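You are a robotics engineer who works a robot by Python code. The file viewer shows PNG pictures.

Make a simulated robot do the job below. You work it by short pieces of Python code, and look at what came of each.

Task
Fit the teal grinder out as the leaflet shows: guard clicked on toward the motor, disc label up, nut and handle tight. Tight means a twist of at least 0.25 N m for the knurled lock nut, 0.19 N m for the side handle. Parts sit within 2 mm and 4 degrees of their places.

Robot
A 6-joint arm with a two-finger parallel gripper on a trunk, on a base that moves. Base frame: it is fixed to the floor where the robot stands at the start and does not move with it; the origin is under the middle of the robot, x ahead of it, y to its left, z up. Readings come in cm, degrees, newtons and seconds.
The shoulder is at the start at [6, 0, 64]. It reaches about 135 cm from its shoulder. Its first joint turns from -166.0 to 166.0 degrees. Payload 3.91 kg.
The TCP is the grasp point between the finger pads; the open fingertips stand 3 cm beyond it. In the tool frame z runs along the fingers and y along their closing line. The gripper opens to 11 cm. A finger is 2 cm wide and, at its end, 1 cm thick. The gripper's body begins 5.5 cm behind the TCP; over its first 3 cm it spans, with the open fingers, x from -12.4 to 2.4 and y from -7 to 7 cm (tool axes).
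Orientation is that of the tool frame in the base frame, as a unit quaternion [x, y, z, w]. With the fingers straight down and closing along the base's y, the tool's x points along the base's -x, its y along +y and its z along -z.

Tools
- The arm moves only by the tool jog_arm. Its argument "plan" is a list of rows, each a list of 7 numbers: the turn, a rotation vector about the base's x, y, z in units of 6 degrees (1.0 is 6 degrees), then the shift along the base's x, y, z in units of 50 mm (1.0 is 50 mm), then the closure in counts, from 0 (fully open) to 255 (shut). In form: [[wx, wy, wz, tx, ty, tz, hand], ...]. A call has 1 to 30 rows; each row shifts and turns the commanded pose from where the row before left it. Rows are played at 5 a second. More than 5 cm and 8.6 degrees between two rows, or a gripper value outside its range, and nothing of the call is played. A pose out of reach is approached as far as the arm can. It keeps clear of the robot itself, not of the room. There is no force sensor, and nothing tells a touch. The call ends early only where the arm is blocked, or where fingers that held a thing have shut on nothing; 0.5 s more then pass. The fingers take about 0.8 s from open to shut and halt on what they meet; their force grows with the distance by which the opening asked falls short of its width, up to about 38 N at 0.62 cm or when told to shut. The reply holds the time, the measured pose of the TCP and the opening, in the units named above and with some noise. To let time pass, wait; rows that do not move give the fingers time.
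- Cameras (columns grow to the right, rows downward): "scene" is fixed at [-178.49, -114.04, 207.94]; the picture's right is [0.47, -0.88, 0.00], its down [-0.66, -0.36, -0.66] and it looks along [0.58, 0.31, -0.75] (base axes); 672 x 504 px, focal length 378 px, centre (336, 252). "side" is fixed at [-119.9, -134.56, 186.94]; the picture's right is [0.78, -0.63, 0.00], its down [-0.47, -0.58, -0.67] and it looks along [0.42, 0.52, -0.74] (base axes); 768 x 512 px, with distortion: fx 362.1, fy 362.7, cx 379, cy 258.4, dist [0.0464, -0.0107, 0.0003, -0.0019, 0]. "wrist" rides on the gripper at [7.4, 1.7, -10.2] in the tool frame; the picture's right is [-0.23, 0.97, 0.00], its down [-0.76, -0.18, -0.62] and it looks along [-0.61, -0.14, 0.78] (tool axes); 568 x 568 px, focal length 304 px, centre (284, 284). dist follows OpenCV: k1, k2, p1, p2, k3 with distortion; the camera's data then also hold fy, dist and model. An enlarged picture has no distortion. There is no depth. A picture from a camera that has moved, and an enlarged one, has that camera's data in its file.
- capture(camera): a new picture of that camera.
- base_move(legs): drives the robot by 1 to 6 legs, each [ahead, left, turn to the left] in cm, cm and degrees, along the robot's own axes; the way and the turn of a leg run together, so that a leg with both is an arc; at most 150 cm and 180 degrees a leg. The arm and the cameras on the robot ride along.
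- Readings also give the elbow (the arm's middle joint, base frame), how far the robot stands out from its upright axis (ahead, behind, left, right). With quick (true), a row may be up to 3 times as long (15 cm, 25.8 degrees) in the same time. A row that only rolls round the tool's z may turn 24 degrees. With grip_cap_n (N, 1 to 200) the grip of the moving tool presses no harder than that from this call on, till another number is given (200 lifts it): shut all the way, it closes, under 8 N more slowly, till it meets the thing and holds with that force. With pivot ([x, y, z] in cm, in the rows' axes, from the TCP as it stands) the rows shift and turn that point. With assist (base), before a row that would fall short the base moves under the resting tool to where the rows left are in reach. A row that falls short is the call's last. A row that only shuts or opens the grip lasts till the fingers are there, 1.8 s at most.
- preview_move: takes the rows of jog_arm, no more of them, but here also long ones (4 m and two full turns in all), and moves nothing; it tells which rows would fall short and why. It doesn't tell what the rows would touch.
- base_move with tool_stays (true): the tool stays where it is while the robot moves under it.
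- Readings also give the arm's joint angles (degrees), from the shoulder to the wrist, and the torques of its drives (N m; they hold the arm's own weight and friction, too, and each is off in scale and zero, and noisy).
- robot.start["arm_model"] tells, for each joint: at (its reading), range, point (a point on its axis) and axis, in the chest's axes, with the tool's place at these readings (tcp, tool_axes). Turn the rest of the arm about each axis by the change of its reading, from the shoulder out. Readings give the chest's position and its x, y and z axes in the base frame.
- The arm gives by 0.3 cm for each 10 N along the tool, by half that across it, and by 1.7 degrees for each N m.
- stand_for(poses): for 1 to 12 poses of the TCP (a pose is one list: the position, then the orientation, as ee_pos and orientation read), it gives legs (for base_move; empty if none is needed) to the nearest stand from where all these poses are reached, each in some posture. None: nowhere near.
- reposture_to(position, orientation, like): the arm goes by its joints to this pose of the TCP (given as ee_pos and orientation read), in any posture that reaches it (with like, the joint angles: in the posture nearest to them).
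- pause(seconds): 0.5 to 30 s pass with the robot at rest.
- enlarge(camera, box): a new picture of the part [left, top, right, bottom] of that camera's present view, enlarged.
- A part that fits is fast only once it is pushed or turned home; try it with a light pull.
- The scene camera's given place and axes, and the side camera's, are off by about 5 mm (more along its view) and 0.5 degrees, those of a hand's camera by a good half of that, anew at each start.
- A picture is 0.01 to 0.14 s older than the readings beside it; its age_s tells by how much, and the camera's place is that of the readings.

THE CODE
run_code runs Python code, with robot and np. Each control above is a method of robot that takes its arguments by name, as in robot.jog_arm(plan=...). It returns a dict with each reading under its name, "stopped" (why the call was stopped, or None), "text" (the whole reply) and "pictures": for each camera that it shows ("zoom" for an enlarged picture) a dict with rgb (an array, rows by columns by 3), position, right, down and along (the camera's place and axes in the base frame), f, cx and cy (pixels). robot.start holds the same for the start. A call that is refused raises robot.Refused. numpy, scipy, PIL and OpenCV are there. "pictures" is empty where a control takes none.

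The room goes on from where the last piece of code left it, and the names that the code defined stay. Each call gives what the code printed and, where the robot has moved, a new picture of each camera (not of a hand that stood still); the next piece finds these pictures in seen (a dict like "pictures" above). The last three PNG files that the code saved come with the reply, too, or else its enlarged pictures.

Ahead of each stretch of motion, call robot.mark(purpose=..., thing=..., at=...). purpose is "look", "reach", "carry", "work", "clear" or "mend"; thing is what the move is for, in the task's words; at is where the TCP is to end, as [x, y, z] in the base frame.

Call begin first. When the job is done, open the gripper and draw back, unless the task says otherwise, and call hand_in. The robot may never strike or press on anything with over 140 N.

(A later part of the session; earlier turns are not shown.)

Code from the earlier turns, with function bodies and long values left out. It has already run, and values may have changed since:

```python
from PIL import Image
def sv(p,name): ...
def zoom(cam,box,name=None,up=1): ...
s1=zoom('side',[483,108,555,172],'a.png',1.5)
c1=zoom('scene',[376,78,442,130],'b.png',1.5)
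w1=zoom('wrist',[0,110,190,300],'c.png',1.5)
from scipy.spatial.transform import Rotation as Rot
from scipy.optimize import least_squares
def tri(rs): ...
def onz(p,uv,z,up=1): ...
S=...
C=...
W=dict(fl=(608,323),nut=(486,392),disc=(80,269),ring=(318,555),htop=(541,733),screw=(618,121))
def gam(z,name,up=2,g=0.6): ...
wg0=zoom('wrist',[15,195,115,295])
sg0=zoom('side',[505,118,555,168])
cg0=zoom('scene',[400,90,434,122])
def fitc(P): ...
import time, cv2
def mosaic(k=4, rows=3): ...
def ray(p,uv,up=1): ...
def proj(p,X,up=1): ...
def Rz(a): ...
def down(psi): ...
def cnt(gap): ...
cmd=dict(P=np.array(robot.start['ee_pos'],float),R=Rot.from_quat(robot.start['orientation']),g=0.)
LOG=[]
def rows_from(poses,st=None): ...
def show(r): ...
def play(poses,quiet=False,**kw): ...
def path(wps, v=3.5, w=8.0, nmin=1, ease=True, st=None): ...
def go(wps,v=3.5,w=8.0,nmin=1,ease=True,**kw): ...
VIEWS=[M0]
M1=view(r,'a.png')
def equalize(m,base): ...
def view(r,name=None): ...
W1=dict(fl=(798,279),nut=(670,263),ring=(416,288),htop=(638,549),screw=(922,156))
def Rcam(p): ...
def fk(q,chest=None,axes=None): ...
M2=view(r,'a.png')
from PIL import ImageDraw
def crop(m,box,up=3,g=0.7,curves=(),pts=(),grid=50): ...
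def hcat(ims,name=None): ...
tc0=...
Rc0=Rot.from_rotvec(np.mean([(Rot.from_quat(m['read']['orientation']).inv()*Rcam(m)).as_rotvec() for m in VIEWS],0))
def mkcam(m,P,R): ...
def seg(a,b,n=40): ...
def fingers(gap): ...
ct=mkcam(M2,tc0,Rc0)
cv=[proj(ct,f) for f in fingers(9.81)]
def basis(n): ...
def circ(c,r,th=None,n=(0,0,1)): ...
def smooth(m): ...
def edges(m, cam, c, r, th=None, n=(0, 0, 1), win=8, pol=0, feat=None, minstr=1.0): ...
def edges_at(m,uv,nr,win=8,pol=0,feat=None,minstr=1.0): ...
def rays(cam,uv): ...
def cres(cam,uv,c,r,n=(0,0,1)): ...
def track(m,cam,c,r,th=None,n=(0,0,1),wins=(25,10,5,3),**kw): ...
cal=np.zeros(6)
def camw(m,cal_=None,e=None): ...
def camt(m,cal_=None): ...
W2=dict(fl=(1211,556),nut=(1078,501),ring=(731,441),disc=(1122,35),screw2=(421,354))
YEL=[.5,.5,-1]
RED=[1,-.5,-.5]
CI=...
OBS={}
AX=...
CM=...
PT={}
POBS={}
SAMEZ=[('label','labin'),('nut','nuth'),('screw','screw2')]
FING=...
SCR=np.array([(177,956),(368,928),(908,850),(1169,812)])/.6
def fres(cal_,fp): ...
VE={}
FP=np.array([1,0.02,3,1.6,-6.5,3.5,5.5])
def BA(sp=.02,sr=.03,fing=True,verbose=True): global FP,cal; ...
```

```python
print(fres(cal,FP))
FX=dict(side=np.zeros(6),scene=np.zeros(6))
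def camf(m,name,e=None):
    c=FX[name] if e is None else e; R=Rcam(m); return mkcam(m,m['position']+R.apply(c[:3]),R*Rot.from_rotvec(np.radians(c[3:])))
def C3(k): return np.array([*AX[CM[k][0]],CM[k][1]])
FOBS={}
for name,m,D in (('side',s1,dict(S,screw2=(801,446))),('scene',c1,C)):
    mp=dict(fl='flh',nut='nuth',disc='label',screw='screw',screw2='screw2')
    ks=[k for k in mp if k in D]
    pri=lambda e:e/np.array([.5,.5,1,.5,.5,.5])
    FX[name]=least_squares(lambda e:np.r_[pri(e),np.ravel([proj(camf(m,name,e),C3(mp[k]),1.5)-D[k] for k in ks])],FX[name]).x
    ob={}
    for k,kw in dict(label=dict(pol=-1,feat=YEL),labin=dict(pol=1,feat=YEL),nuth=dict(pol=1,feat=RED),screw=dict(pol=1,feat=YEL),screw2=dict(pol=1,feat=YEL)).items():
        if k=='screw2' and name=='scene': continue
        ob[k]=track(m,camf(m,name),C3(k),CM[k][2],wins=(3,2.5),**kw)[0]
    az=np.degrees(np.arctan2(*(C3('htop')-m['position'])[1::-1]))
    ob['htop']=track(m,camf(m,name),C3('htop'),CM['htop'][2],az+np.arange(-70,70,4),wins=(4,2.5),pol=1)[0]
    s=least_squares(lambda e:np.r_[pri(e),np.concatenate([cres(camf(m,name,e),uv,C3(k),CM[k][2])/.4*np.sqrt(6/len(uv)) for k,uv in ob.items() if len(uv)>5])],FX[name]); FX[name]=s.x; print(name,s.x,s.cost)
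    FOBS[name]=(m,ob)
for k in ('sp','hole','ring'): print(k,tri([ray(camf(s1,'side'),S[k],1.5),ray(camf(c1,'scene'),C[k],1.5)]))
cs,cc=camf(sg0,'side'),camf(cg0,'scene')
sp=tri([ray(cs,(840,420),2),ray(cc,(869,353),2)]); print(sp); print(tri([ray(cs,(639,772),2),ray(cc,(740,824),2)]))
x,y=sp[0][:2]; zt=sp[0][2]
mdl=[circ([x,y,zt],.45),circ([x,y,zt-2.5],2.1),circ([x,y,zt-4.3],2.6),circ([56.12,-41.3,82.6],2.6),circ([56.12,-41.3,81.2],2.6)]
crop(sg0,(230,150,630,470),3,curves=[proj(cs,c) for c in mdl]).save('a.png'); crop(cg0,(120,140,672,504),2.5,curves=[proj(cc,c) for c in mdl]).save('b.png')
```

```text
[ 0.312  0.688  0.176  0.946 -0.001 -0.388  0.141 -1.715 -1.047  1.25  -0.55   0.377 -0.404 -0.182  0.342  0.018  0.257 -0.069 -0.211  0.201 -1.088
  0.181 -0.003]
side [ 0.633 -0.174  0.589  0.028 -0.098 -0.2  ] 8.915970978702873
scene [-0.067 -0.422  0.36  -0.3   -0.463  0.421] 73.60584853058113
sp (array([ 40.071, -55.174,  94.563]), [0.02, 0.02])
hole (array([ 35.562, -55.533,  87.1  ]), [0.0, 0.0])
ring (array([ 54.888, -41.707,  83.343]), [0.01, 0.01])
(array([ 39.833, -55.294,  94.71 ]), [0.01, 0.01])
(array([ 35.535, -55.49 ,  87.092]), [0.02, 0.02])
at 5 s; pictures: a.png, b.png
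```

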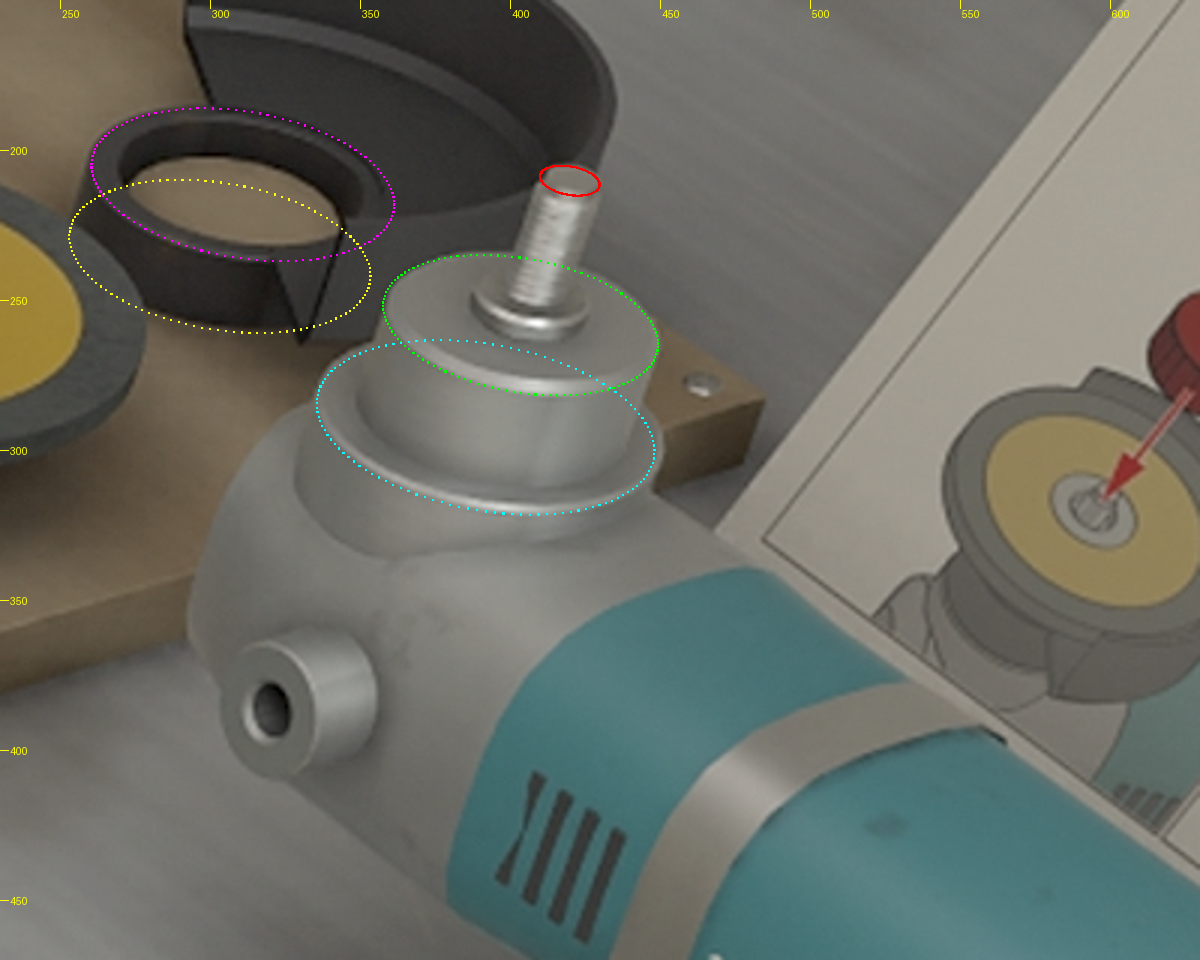

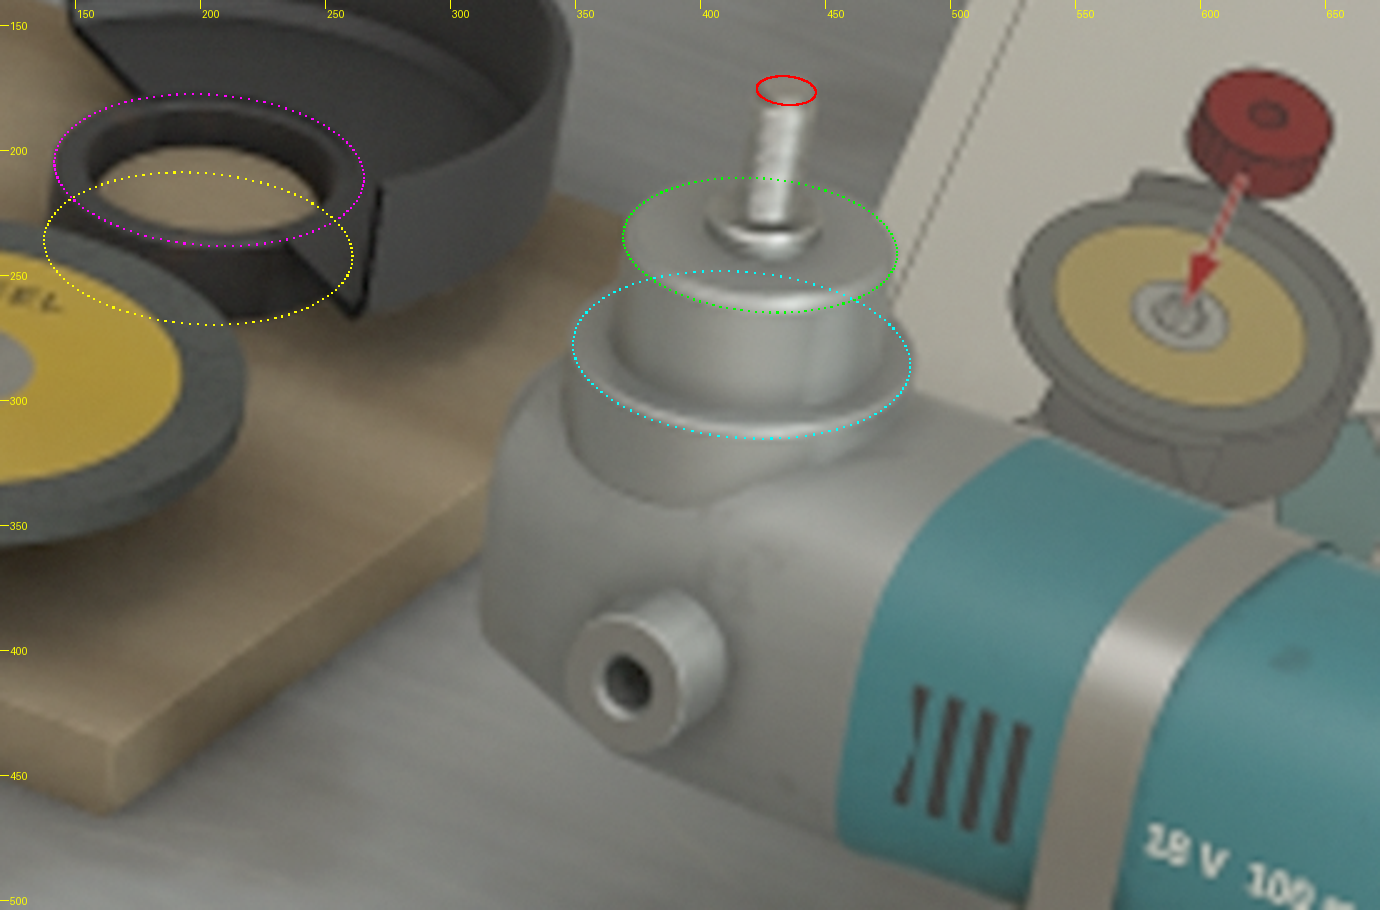

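```python
PAIRS=[(m['read'],{k:m[k] for k in('position','right','down','along')}) for m in VIEWS]
def upd_mount():
    global tc0,Rc0
    Rc0=Rot.from_rotvec(np.mean([(Rot.from_quat(r['orientation']).inv()*Rcam(m)).as_rotvec() for r,m in PAIRS],0))
    tc0=np.mean([(Rcam(m)*Rc0.inv()).inv().apply(m['position']-np.array(r['ee_pos'])) for r,m in PAIRS],0)
def tool(m):
    R=Rcam(m)*Rc0.inv(); return m['position']-R.apply(tc0),R
now={}
def show(r):
    p=robot.capture(camera='wrist')['pictures']['wrist']; PAIRS.append(({k:v for k,v in r.items() if k!='pictures'},{k:p[k] for k in('position','right','down','along')})); upd_mount()
    P,R=tool(p); now.update(P=P,R=R,p=p,r=r,eP=P-cmd['P'],eR=R*cmd['R'].inv()); LOG[-1]['now']=dict(now)
    print('t',r['t'],'pos',r['ee_pos'],'camP',P,'err',now['eP'],'rot err',now['eR'].as_rotvec(degrees=True),'gap',r['finger_gap'],'stopped',r['stopped'])
    print('   q',r['joint angles'],'tau',r['joint torques'])
upd_mount(); P,R=tool(M2); now.update(P=P,R=R,eP=P-cmd['P'],eR=R*cmd['R'].inv()); print(now['eP'],now['eR'].as_rotvec(degrees=True))
off=dict(P=now['eP'].copy(),R=now['eR'])
def setoff(): off.update(P=now['eP'].copy(),R=now['eR'])
def T(P,R,g=None): return (np.array(P,float)-off['P'],off['R'].inv()*R,g)
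c2=camw(M2,e=VE[2]); gc_=C3('wall')
a=onz(c2,(689,219),gc_[2],.6); b=onz(c2,(776,666),gc_[2],.6); print(a,b,(a+b)/2,np.degrees(np.arctan2(*(b-a)[1::-1])))
uv,c_,r_,e=track(M2,c2,[*gc_[:2],82.45],2.6,np.arange(55,135,3),wins=(10,5,3),pol=1); print(c_,r_,e)
psi_g=np.degrees(np.arctan2(*(b-a)[1::-1]))
u=np.array([np.cos(np.radians(psi_g-90)),np.sin(np.radians(psi_g-90)),0])
Pg=np.array([*gc_[:2],84.5])+1.55*u+(camw(M2)['position']-c2['position'])*[1,1,0]; print(Pg)
```

```text
[-0.283  0.221  0.097] [ 0.178 -0.223  0.064]
[ 52.298 -45.463  85.027] [ 59.986 -37.139  85.027] [ 56.142 -41.301  85.027] 47.27805635619011
[ 56.161 -41.262  82.45 ] 2.6637027788534318 0.12856725494733695
[ 57.209 -42.342  84.5  ]
at 5 s; pictures: none, as the robot has not moved
```

```python
robot.mark(purpose='reach',thing='guard',at=[57.2,-42.3,84.55])
r=go([T((57.22,-42.33,84.55),down(47.3),cnt(9.5))],v=2.2)
m=view(r); M3=m
for k,kw in dict(wall=dict(pol=1,th=np.r_[np.arange(-110,-70,2),np.arange(0,40,2)])).items():
    uv,c_,r_,e=track(m,camw(m),C3(k),CM[k][2],wins=(16,8,3),**kw); print(k,len(uv),c_,r_,e)
im=crop(m,(0,0,2272,1704),.6,curves=[proj(camw(m),c) for c in (circ(C3('wall'),5.7),circ([*gc_[:2],82.45],2.65),circ([*gc_[:2],82.45],2.15))],grid=200); im.save('a.png')
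```

```text
t 7.2 pos [57.31, -42.36, 84.51] camP [ 57.41  -42.363  84.56 ] err [-0.093  0.189  0.107] rot err [ 0.132  0.13  -0.059] gap 9.5 stopped None
   q [39.5, 9.1, 0.0, 103.2, -0.3, 67.9, -86.6] tau [1.09, -27.89, -0.24, -20.74, 0.17, 0.2, 0.11]
wall 21 [ 56.209 -41.296  85.027] 5.70739365396951 0.3389878635758418
at 7 s; pictures: scene, wrist, side, a.png
```

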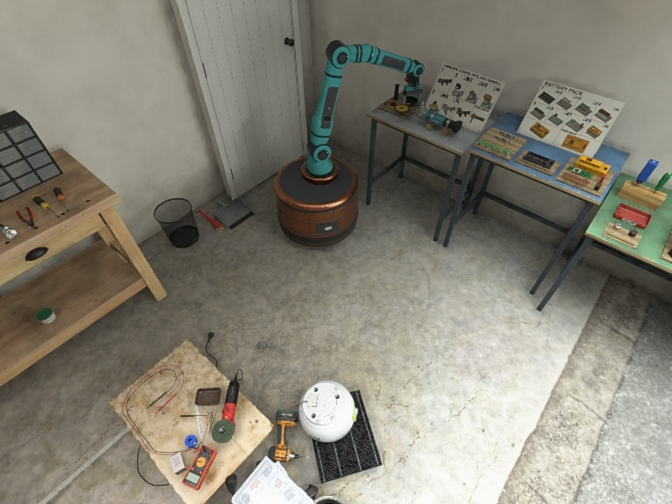

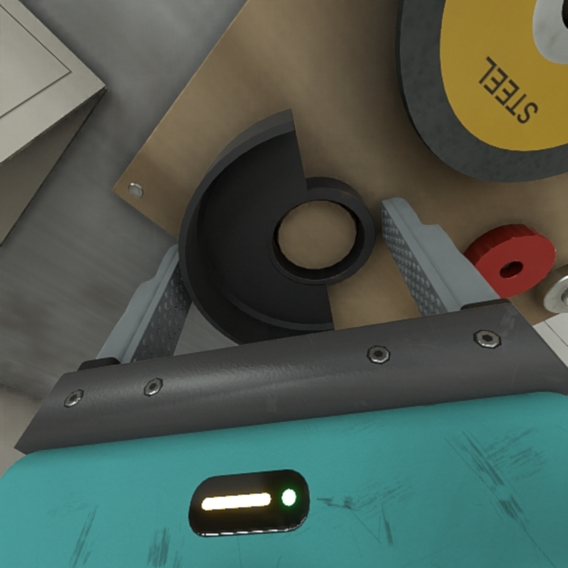

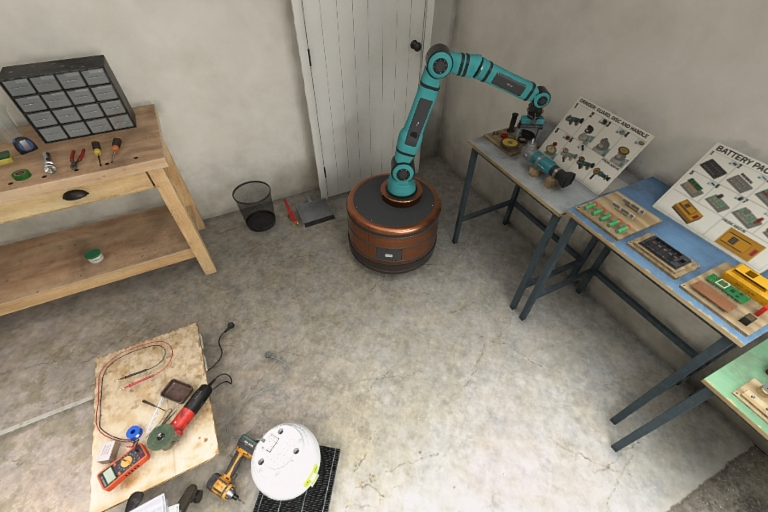

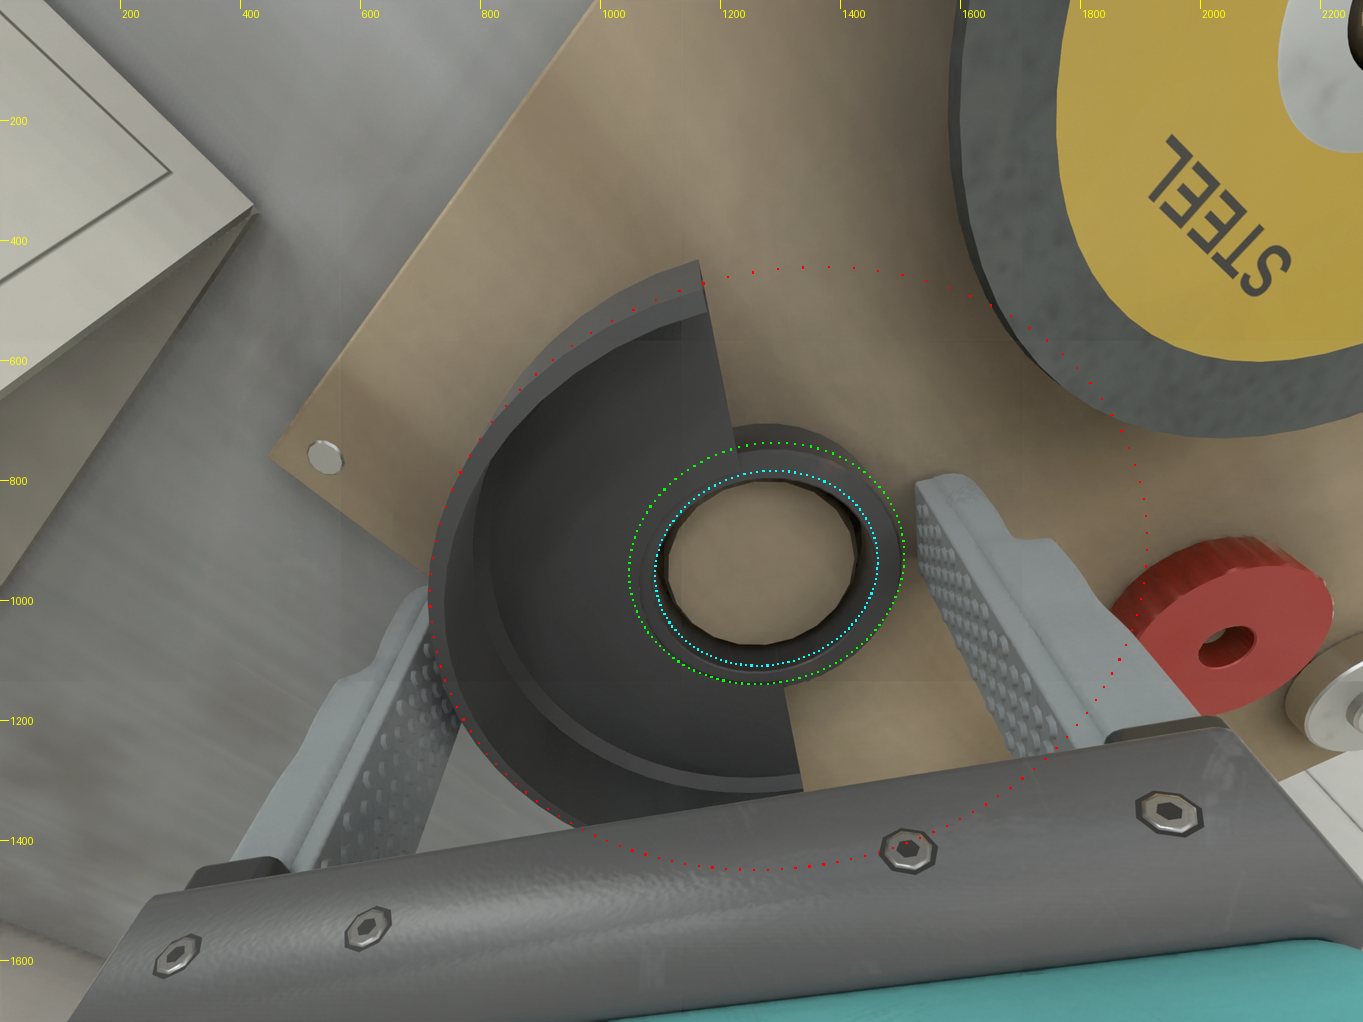

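```python
def grip(g,n=1,**kw): return play([(cmd['P'],cmd['R'],g)]*n,**kw)
r=grip(255)
M4=view(r,'a.png')
```

```text
t 8.4 pos [57.4, -42.36, 84.61] camP [ 57.311 -42.481  84.577] err [-0.192  0.07   0.124] rot err [ 0.308 -0.012  0.01 ] gap 8.31 stopped None
   q [39.6, 9.0, 0.0, 103.2, 0.0, 67.7, -86.7] tau [1.31, -28.74, 0.05, -19.03, -0.13, -0.13, 0.07]
at 8 s; pictures: scene, wrist, side, a.png
```

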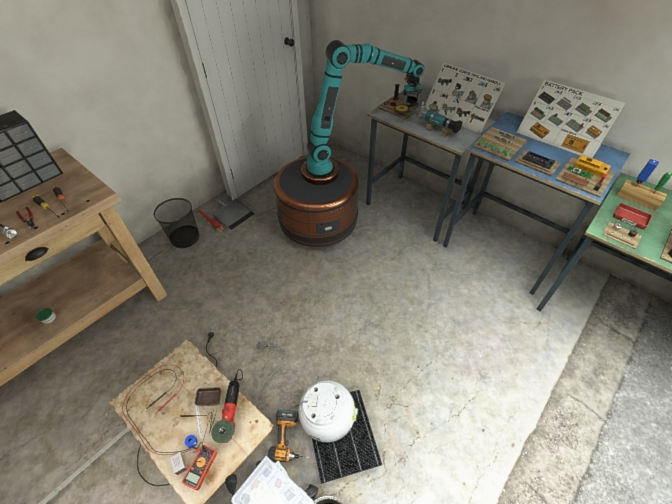

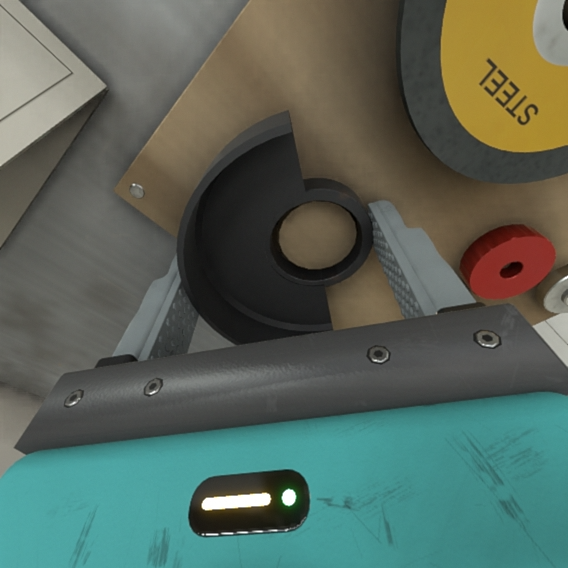

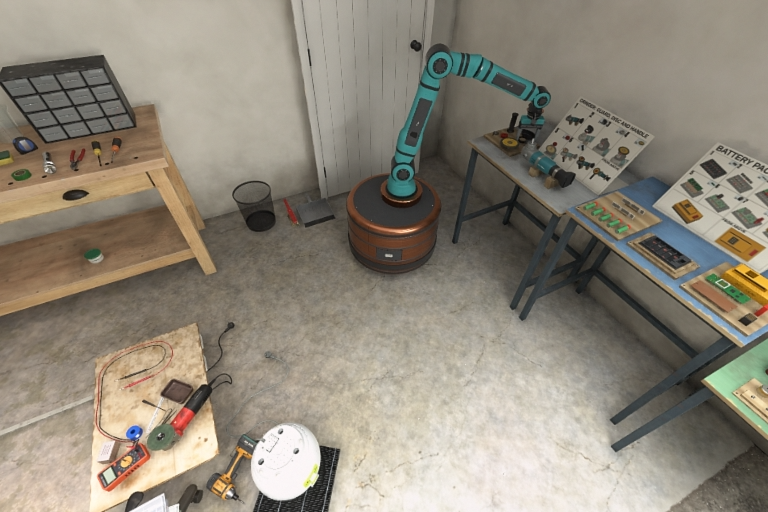

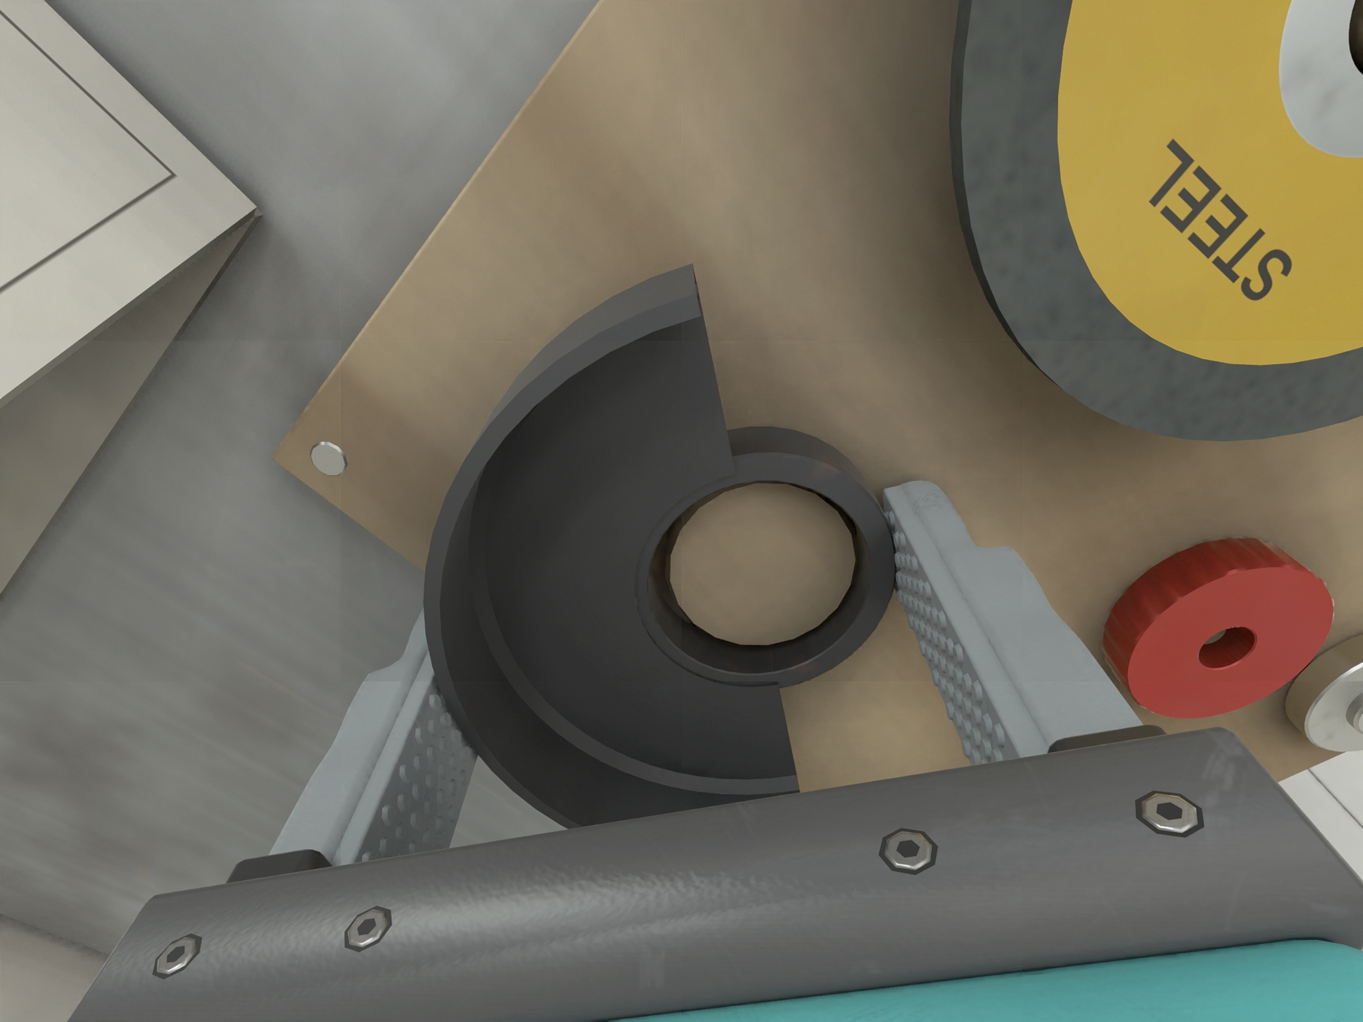

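```python
robot.mark(purpose='carry',thing='guard',at=[39.7,-56.8,93.7])
off.update(P=np.array([-.17,.15,.12]),R=Rot.from_rotvec(np.radians([.2,-.05,.03])))
P0=cmd['P'].copy()
ps=path([(P0+[0,0,2],None,None),(P0+[-.3,-.1,7],cmd['R'],None),T((50,-47,101),down(20)),T((40.6,-56.3,106),down(-8))],v=3.0,w=7)
r=play(ps)
M5=view(r,'a.png')
```

```text
t 11.7 pos [40.67, -56.32, 106.09] camP [ 40.587 -56.416 106.12 ] err [-0.183  0.034  0.24 ] rot err [ 0.063 -0.204  0.253] gap 8.31 stopped None
   q [58.5, 6.1, 0.0, 84.2, 0.1, 89.4, -50.7] tau [0.53, -27.59, -0.35, -22.06, 0.16, -0.26, 0.02]
at 12 s; pictures: scene, wrist, side, a.png
```

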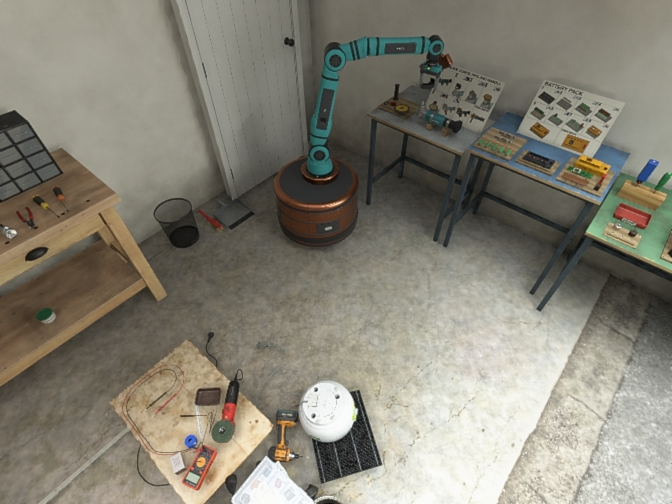

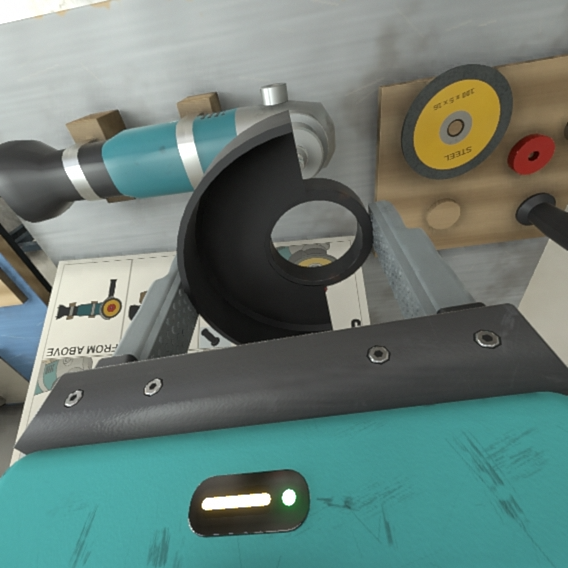

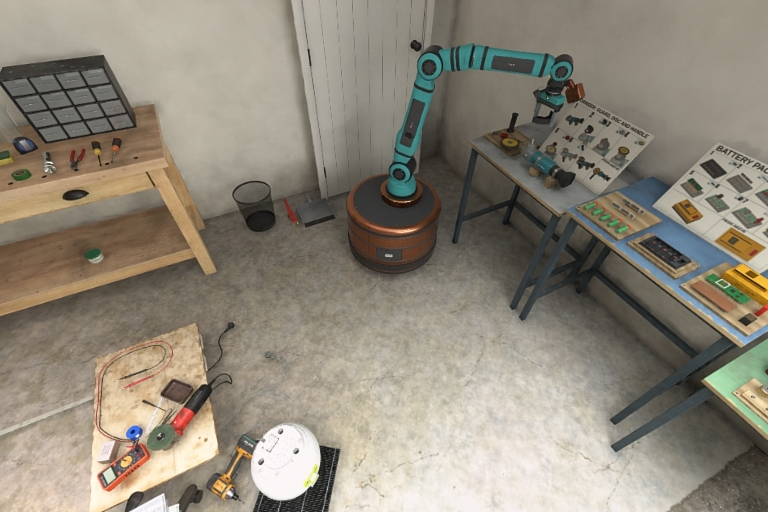

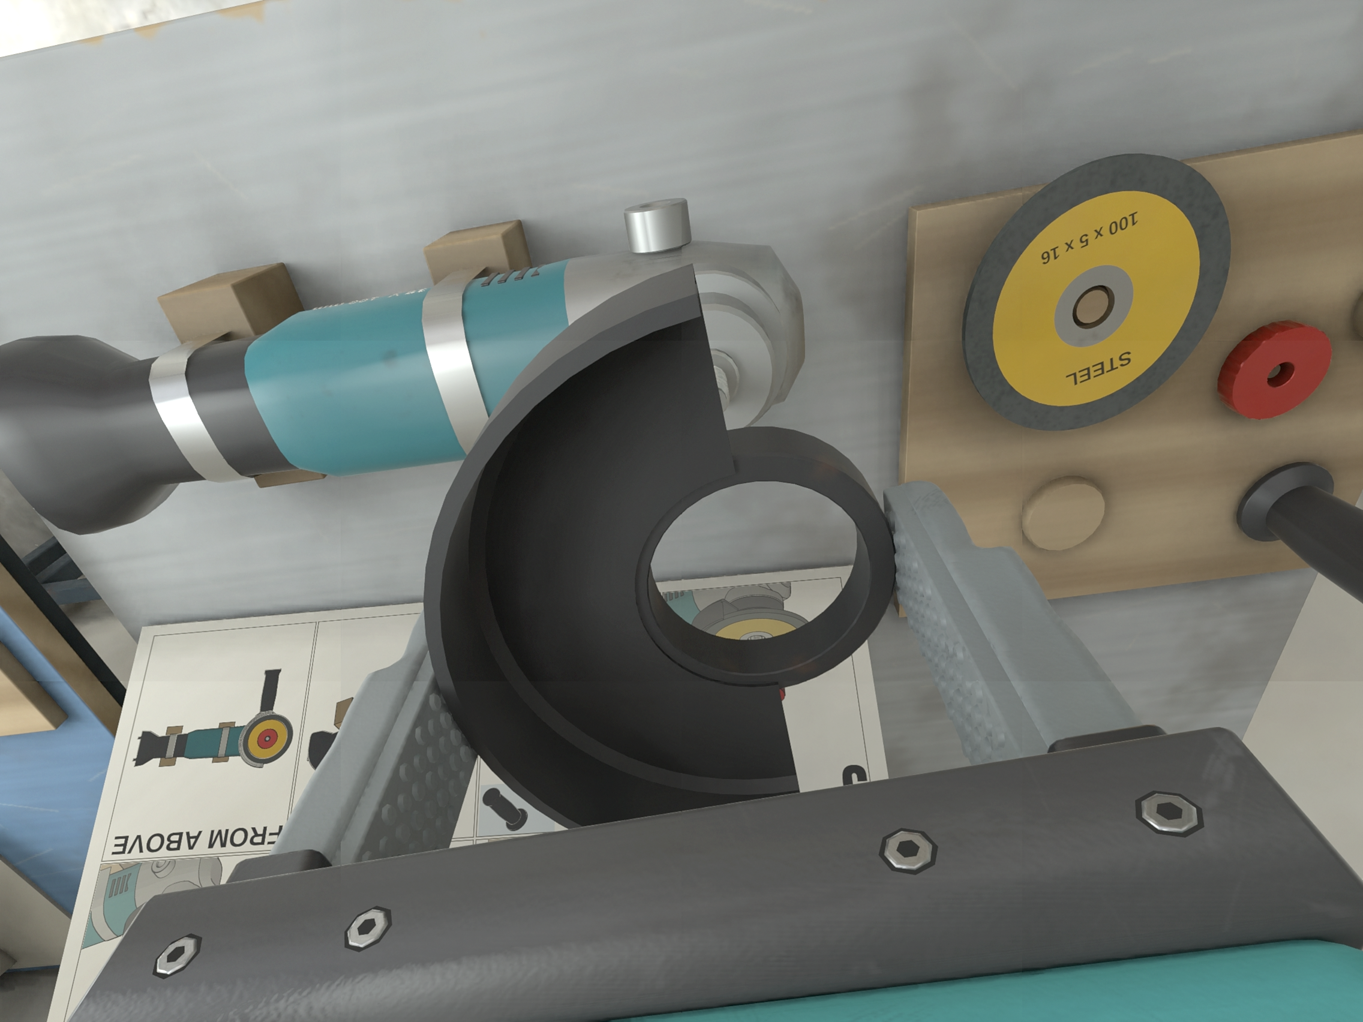

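```python
def addobs(i,k,th=None,wins=(16,8,4,3),**kw):
    m=VIEWS[i]; uv,c_,r_,e=track(m,camw(m,e=VE.get(i)),C3(k),CM[k][2],th,wins=wins,**kw); OBS[k,i]=uv; print(k,i,len(uv),c_,round(r_,3),round(e,2))
for i in (3,4):
    addobs(i,'label',pol=-1,feat=YEL); addobs(i,'labin',pol=1,feat=YEL); addobs(i,'screw2',pol=1,feat=YEL); addobs(i,'nut',np.arange(20,160,3),pol=-1,feat=RED)
addobs(5,'label',pol=-1,feat=YEL); addobs(5,'labin',pol=1,feat=YEL); addobs(5,'nut',np.arange(-20,120,3),pol=-1,feat=RED)
for i in (0,1,2): OBS.pop(('nuth',i),None)
CM.pop('nuth'); SAMEZ=[('label','labin'),('screw','screw2')]
BA(.05,.1)
c5=camw(M5,e=VE[5])
crop(M5,(200,300,1400,900),1.3).save('a.png')
sG=zoom('side',[515,135,585,195]); gam(sG,'b.png',2,.7)
```

```text
label 3 27 [ 45.644 -40.509  83.958] 3.893 0.29
labin 3 22 [ 45.638 -40.508  83.957] 1.502 0.04
screw2 3 90 [ 59.197 -49.344  81.263] 0.338 0.52
nut 3 39 [ 52.066 -32.152  82.441] 1.91 0.46
label 4 27 [ 45.534 -40.621  83.958] 3.903 0.31
labin 4 22 [ 45.535 -40.618  83.957] 1.504 0.05
screw2 4 90 [ 59.076 -49.421  81.263] 0.336 0.53
nut 4 46 [ 51.962 -32.262  82.441] 1.941 0.41
label 5 90 [ 45.465 -40.551  83.958] 3.919 0.07
labin 5 90 [ 45.465 -40.552  83.957] 1.508 0.02
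nut 5 47 [ 51.935 -32.196  82.441] 1.965 0.09
cost 60.824436618539586 cal [-0.011 -0.147 -0.164 -0.117 -0.016  0.107] sd [0.022 0.042 0.126 0.07  0.079 0.063] fp [ 0.973  0.054  3.001  2.388 -6.388  2.481  4.528]
  res nut 3 0.74
label [ 45.509 -40.511] [83.966  3.911] sd [0.067 0.04 ] [0.116 0.006]
labin [ 45.509 -40.511] [83.966  1.508] sd [0.067 0.04 ] [0.117 0.003]
nut [ 51.968 -32.192] [82.468  1.958] sd [0.065 0.036] [0.116 0.005]
fl [ 50.854 -27.252] [82.045  1.595] sd [0.065 0.036] [0.116 0.007]
flh [ 50.854 -27.252] [82.404  0.503] sd [0.065 0.036] [0.116 0.005]
screw [ 45.779 -24.479] [81.265  0.329] sd [0.068 0.038] [0.115 0.003]
screw2 [ 59.109 -49.362] [81.267  0.337] sd [0.068 0.05 ] [0.116 0.001]
wall [ 56.096 -41.315] [85.047  5.706] sd [0.065 0.041] [0.118 0.013]
htop [ 59.442 -30.787] [91.356  1.687] sd [0.063 0.037] [0.116 0.014]
view 0 [ 0.004 -0.081 -0.035  0.013 -0.07   0.038]
view 1 [-0.014  0.007 -0.037  0.027 -0.031  0.018]
view 2 [-0.099  0.026 -0.006 -0.016  0.056  0.076]
view 3 [-0.032 -0.063 -0.031  0.018  0.1    0.009]
view 4 [ 0.041  0.046  0.03  -0.033 -0.101 -0.043]
view 5 [ 0.053 -0.014  0.066 -0.    -0.047  0.013]
at 12 s; pictures: a.png, b.png
```

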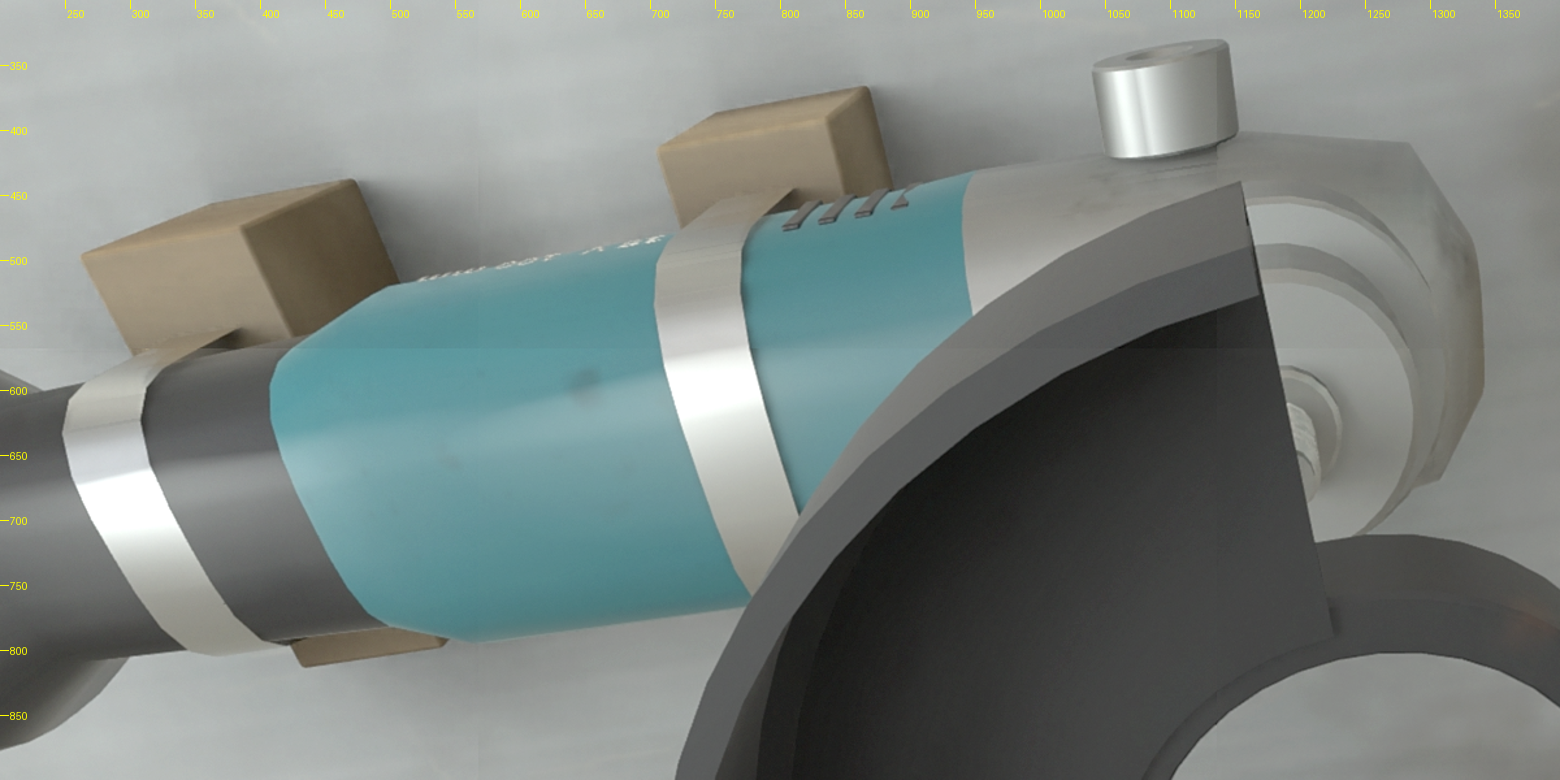

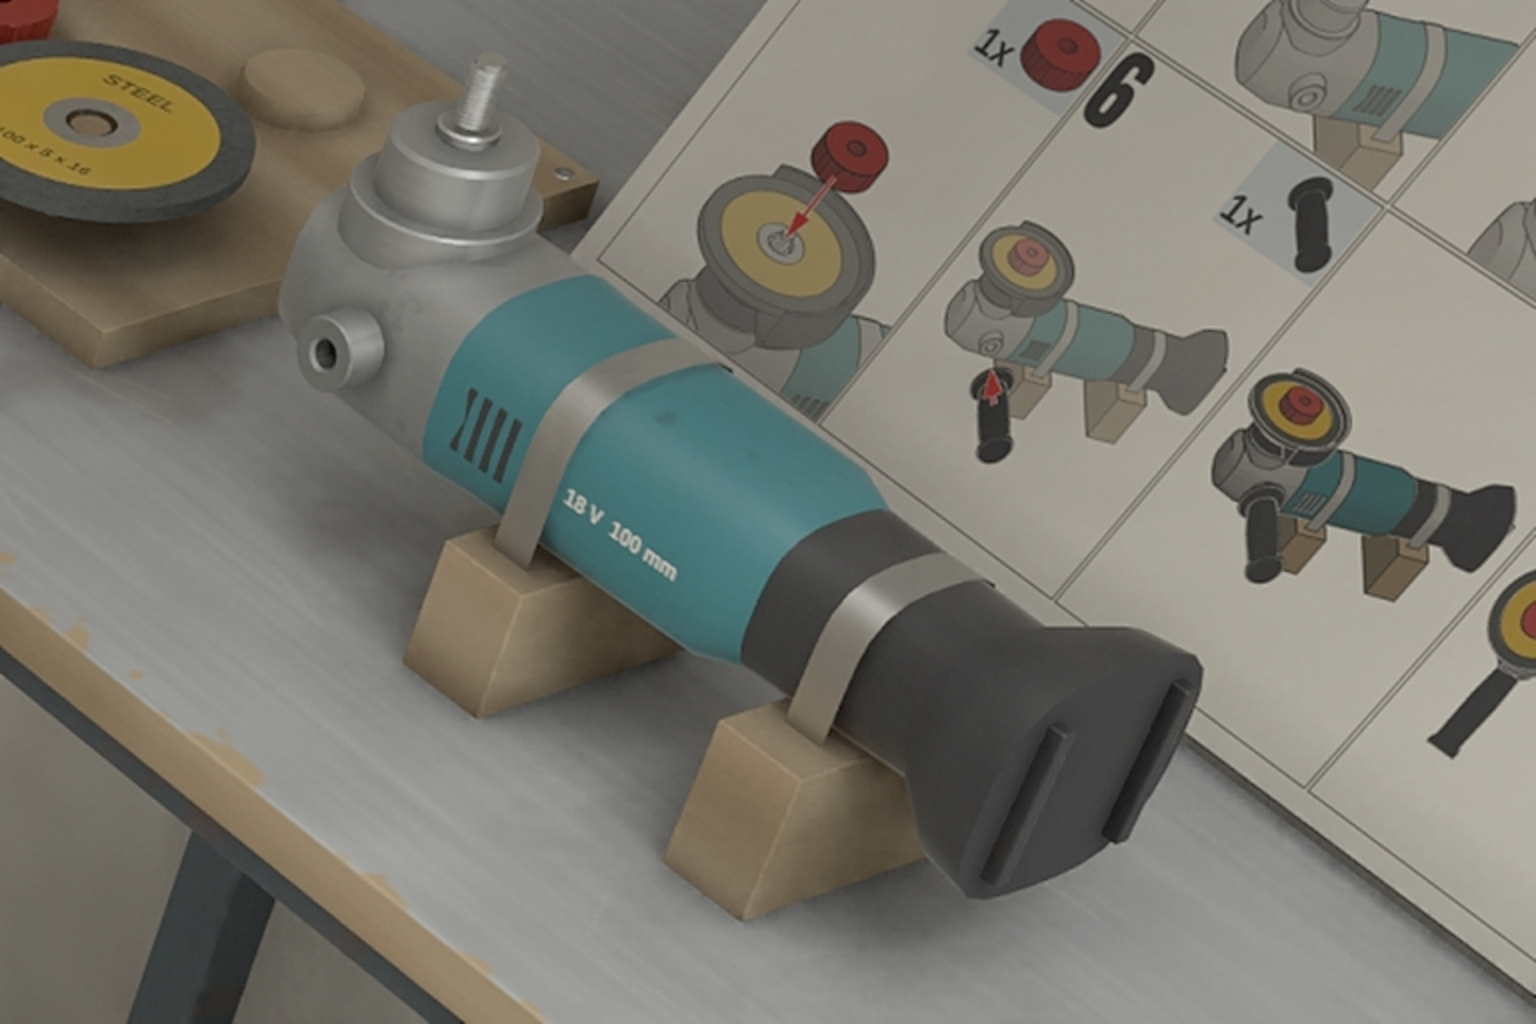

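```python
def refit_fixed():
    for name,(m,ob) in FOBS.items():
        s=least_squares(lambda e:np.r_[pri(e),np.concatenate([cres(camf(m,name,e),uv,C3(k),CM[k][2])/.4*np.sqrt(6/len(uv)) for k,uv in ob.items() if len(uv)>5 and k in CM])],FX[name],loss='soft_l1'); FX[name]=s.x; print(name,s.x,s.cost)
refit_fixed()
cw=lambda p:np.array(p)/1.3+[200,300]
csG=camf(sG,'side')
bs=[tri([ray(c5,cw(a)),ray(csG,b,2)]) for a,b in [((868,85),(478,718)),((355,178),(744,922)),((826,118),(521,595)),((241,227),(802,783)),((657,149),(445,542)),((81,256),(720,722)),((1160,55),(324,352))]]
for b in bs: print(b)
d=bs[1][0]-bs[0][0]; print(np.degrees(np.arctan2(d[1],d[0])))
d=onz(c5,cw((355,178)),79.7)-onz(c5,cw((868,85)),79.7); print(np.degrees(np.arctan2(d[1],d[0])))
for a,b in [((392,285),(970,171)),((475,641),(748,607))]:
    d=onz(c5,cw(a),87)-onz(c5,cw(b),87); print(np.degrees(np.arctan2(d[1],d[0])))
d=onz(c5,(0,57),79.7,.6)-onz(c5,(262,0),79.7,.6); print('table edge',onz(c5,(0,57),79.7,.6),onz(c5,(262,0),79.7,.6),np.degrees(np.arctan2(d[1],d[0])))
# guard in hand: silhouette edges
ct=camt(M5)
G=dict(wall=(-.5,5.7,np.arange(-125,-60,2),1),ringin=(2.1,2.15,np.arange(-60,60,3),-1),ringinb=(3.3,2.15,np.arange(120,240,3),-1),ringout=(2.1,2.62,np.arange(110,175,2),1),ringoutb=(3.3,2.62,np.arange(5,60,2),1))
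GO={}
for k,(z,rr,th,pol) in G.items():
    uv,c_,r_,e=track(M5,ct,[0,1.54,z],rr,th,wins=(16,8,3),pol=pol); GO[k]=uv; print(k,len(uv),c_,r_,e)
crop(M5,(650,400,1600,1350),1.2,curves=list(GO.values())).save('a.png')
```

```text
side [ 0.419  0.006  0.143  0.037 -0.091 -0.195] 7.768794885553792
scene [-0.022  0.052  0.082 -0.228 -0.487  0.405] 5.340361456140891
(array([ 35.342, -62.705,  78.508]), [1.1, 1.1])
(array([ 32.893, -73.527,  78.464]), [0.98, 0.98])
(array([ 35.328, -62.704,  82.723]), [1.04, 1.04])
(array([ 32.858, -73.61 ,  83.236]), [0.9, 0.9])
(array([ 33.432, -63.069,  85.609]), [1.04, 1.04])
(array([ 31.329, -73.1  ,  86.146]), [0.86, 0.86])
(array([ 35.703, -55.444,  87.002]), [0.02, 0.02])
-102.74697897684875
-102.4712976989492
-101.41512827767188
-103.90281869747292
table edge [ 22.937 -77.436  79.7  ] [ 25.245 -67.009  79.7  ] -102.47710292236344
wall 31 [ 0.026  1.5   -0.5  ] 5.6792691441263035 0.45482585703810624
ringin 40 [-0.036  1.535  2.1  ] 2.165029043998415 0.1792439620374443
ringinb 40 [-0.022  1.51   3.3  ] 2.15469089994058 0.13195380210638452
ringout 33 [-0.003  1.496  2.1  ] 2.713344093880385 0.1365320920546158
ringoutb 28 [0.06  1.536 3.3  ] 2.628937213291116 0.24099012889639176
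at 12 s; pictures: a.png
```

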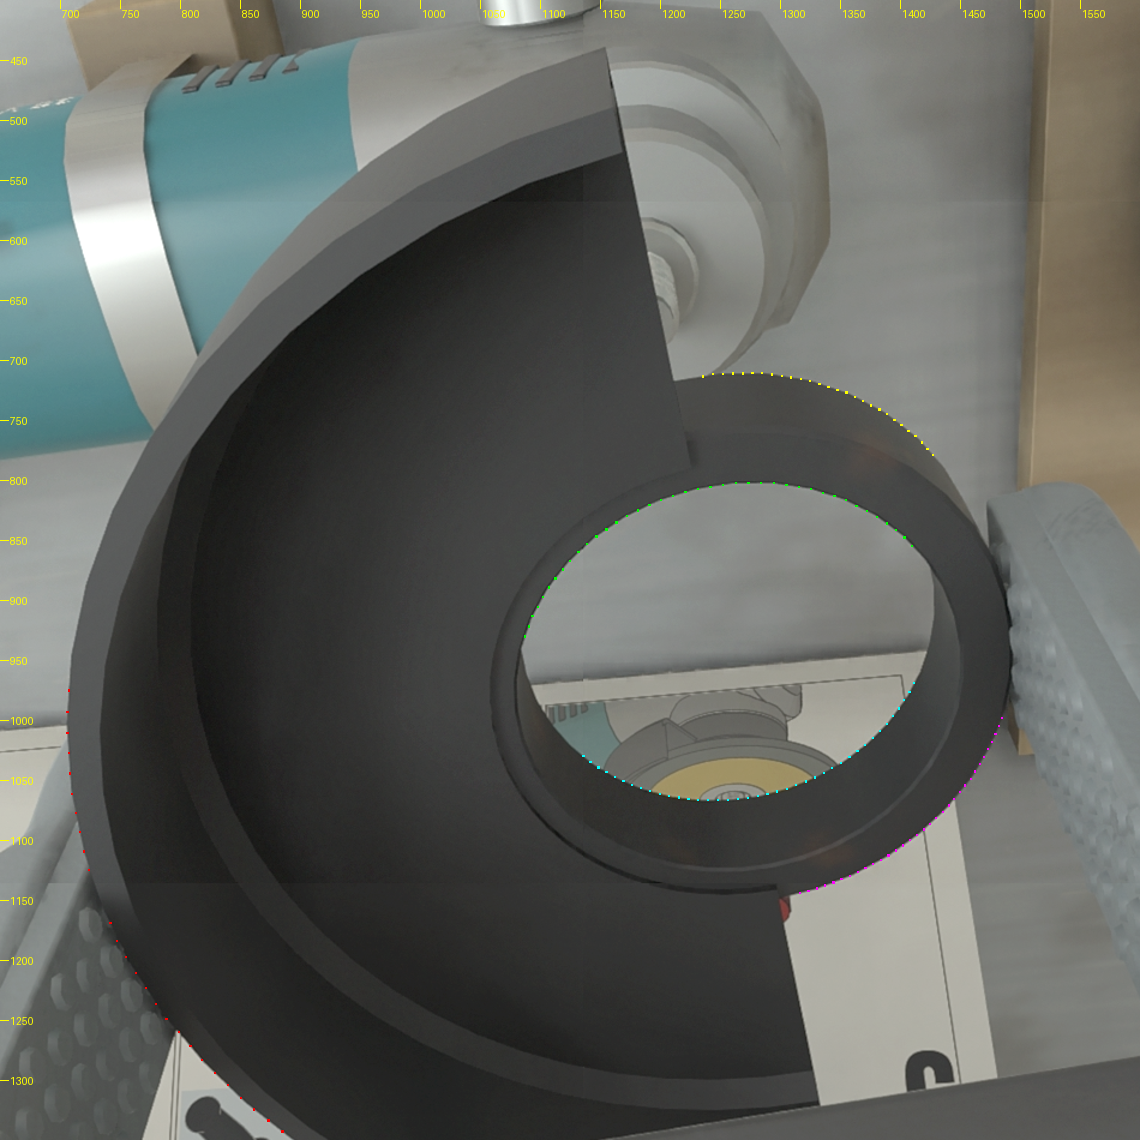

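```python
a=onz(ct,(650+691/1.2,400+466/1.2),2.1); b=onz(ct,(650+778/1.2,400+885/1.2),2.1); a2=onz(ct,(650+623/1.2,400+152/1.2),-.5); print(a,b,a2)
print(tri([ray(c5,cw((868,85))),ray(csG,(402,660),2)]),tri([ray(c5,cw((355,178))),ray(csG,(664,858),2)]))
cs=camf(sg0,'side')
for z in (92.0,92.2):
  for nm,dz,rr,th,pol in (('collar',0,2.1,np.arange(100,165,2),-1),('step',.25,.85,np.arange(80,165,4),-1),('shoulder',-1.8,2.6,np.arange(120,165,2),-1)):
    uv=edges(M5,c5,[39.95,-55.25,z+dz],rr,th,win=9,pol=pol)
    s=least_squares(lambda x:cres(c5,uv,[x[0],x[1],z+dz],rr),[40,-55.2],loss='cauchy'); print(nm,z,len(uv),s.x,s.fun.std())
for z in (94.4,94.6,94.8): print(onz(cs,(840,420),z,2))
mdl=[circ([39.98,-55.25,94.55],.43),circ([39.98,-55.25,92.05],2.1),circ([39.98,-55.25,90.25],2.65),circ([39.98,-55.25,90.25],2.1)]
hcat([crop(M5,(1050,400,1370,760),3,curves=[proj(c5,c) for c in mdl]),crop(sg0,(320,190,480,340),6,curves=[proj(cs,c) for c in mdl])],'a.png')
```

```text
[2.356 1.515 2.1  ] [-2.532  1.561  2.1  ] [ 5.53   1.529 -0.5  ]
(array([ 34.69 , -61.39 ,  80.064]), [0.02, 0.02]) (array([ 32.411, -71.82 ,  80.082]), [0.02, 0.02])
collar 92.0 10 [ 40.183 -55.256] 0.16016851356898856
step 92.0 14 [ 39.855 -55.268] 3.568877150037924
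shoulder 92.0 18 [ 40.123 -55.189] 0.2351728539337071
collar 92.2 15 [ 40.14  -55.256] 0.15696299122481336
step 92.2 16 [ 40.175 -55.216] 7.588150777411552
shoulder 92.2 22 [ 40.085 -55.192] 1.071840475496997
[ 40.38  -55.032  94.4  ]
[ 40.034 -55.204  94.6  ]
[ 39.688 -55.377  94.8  ]
at 12 s; pictures: a.png
```

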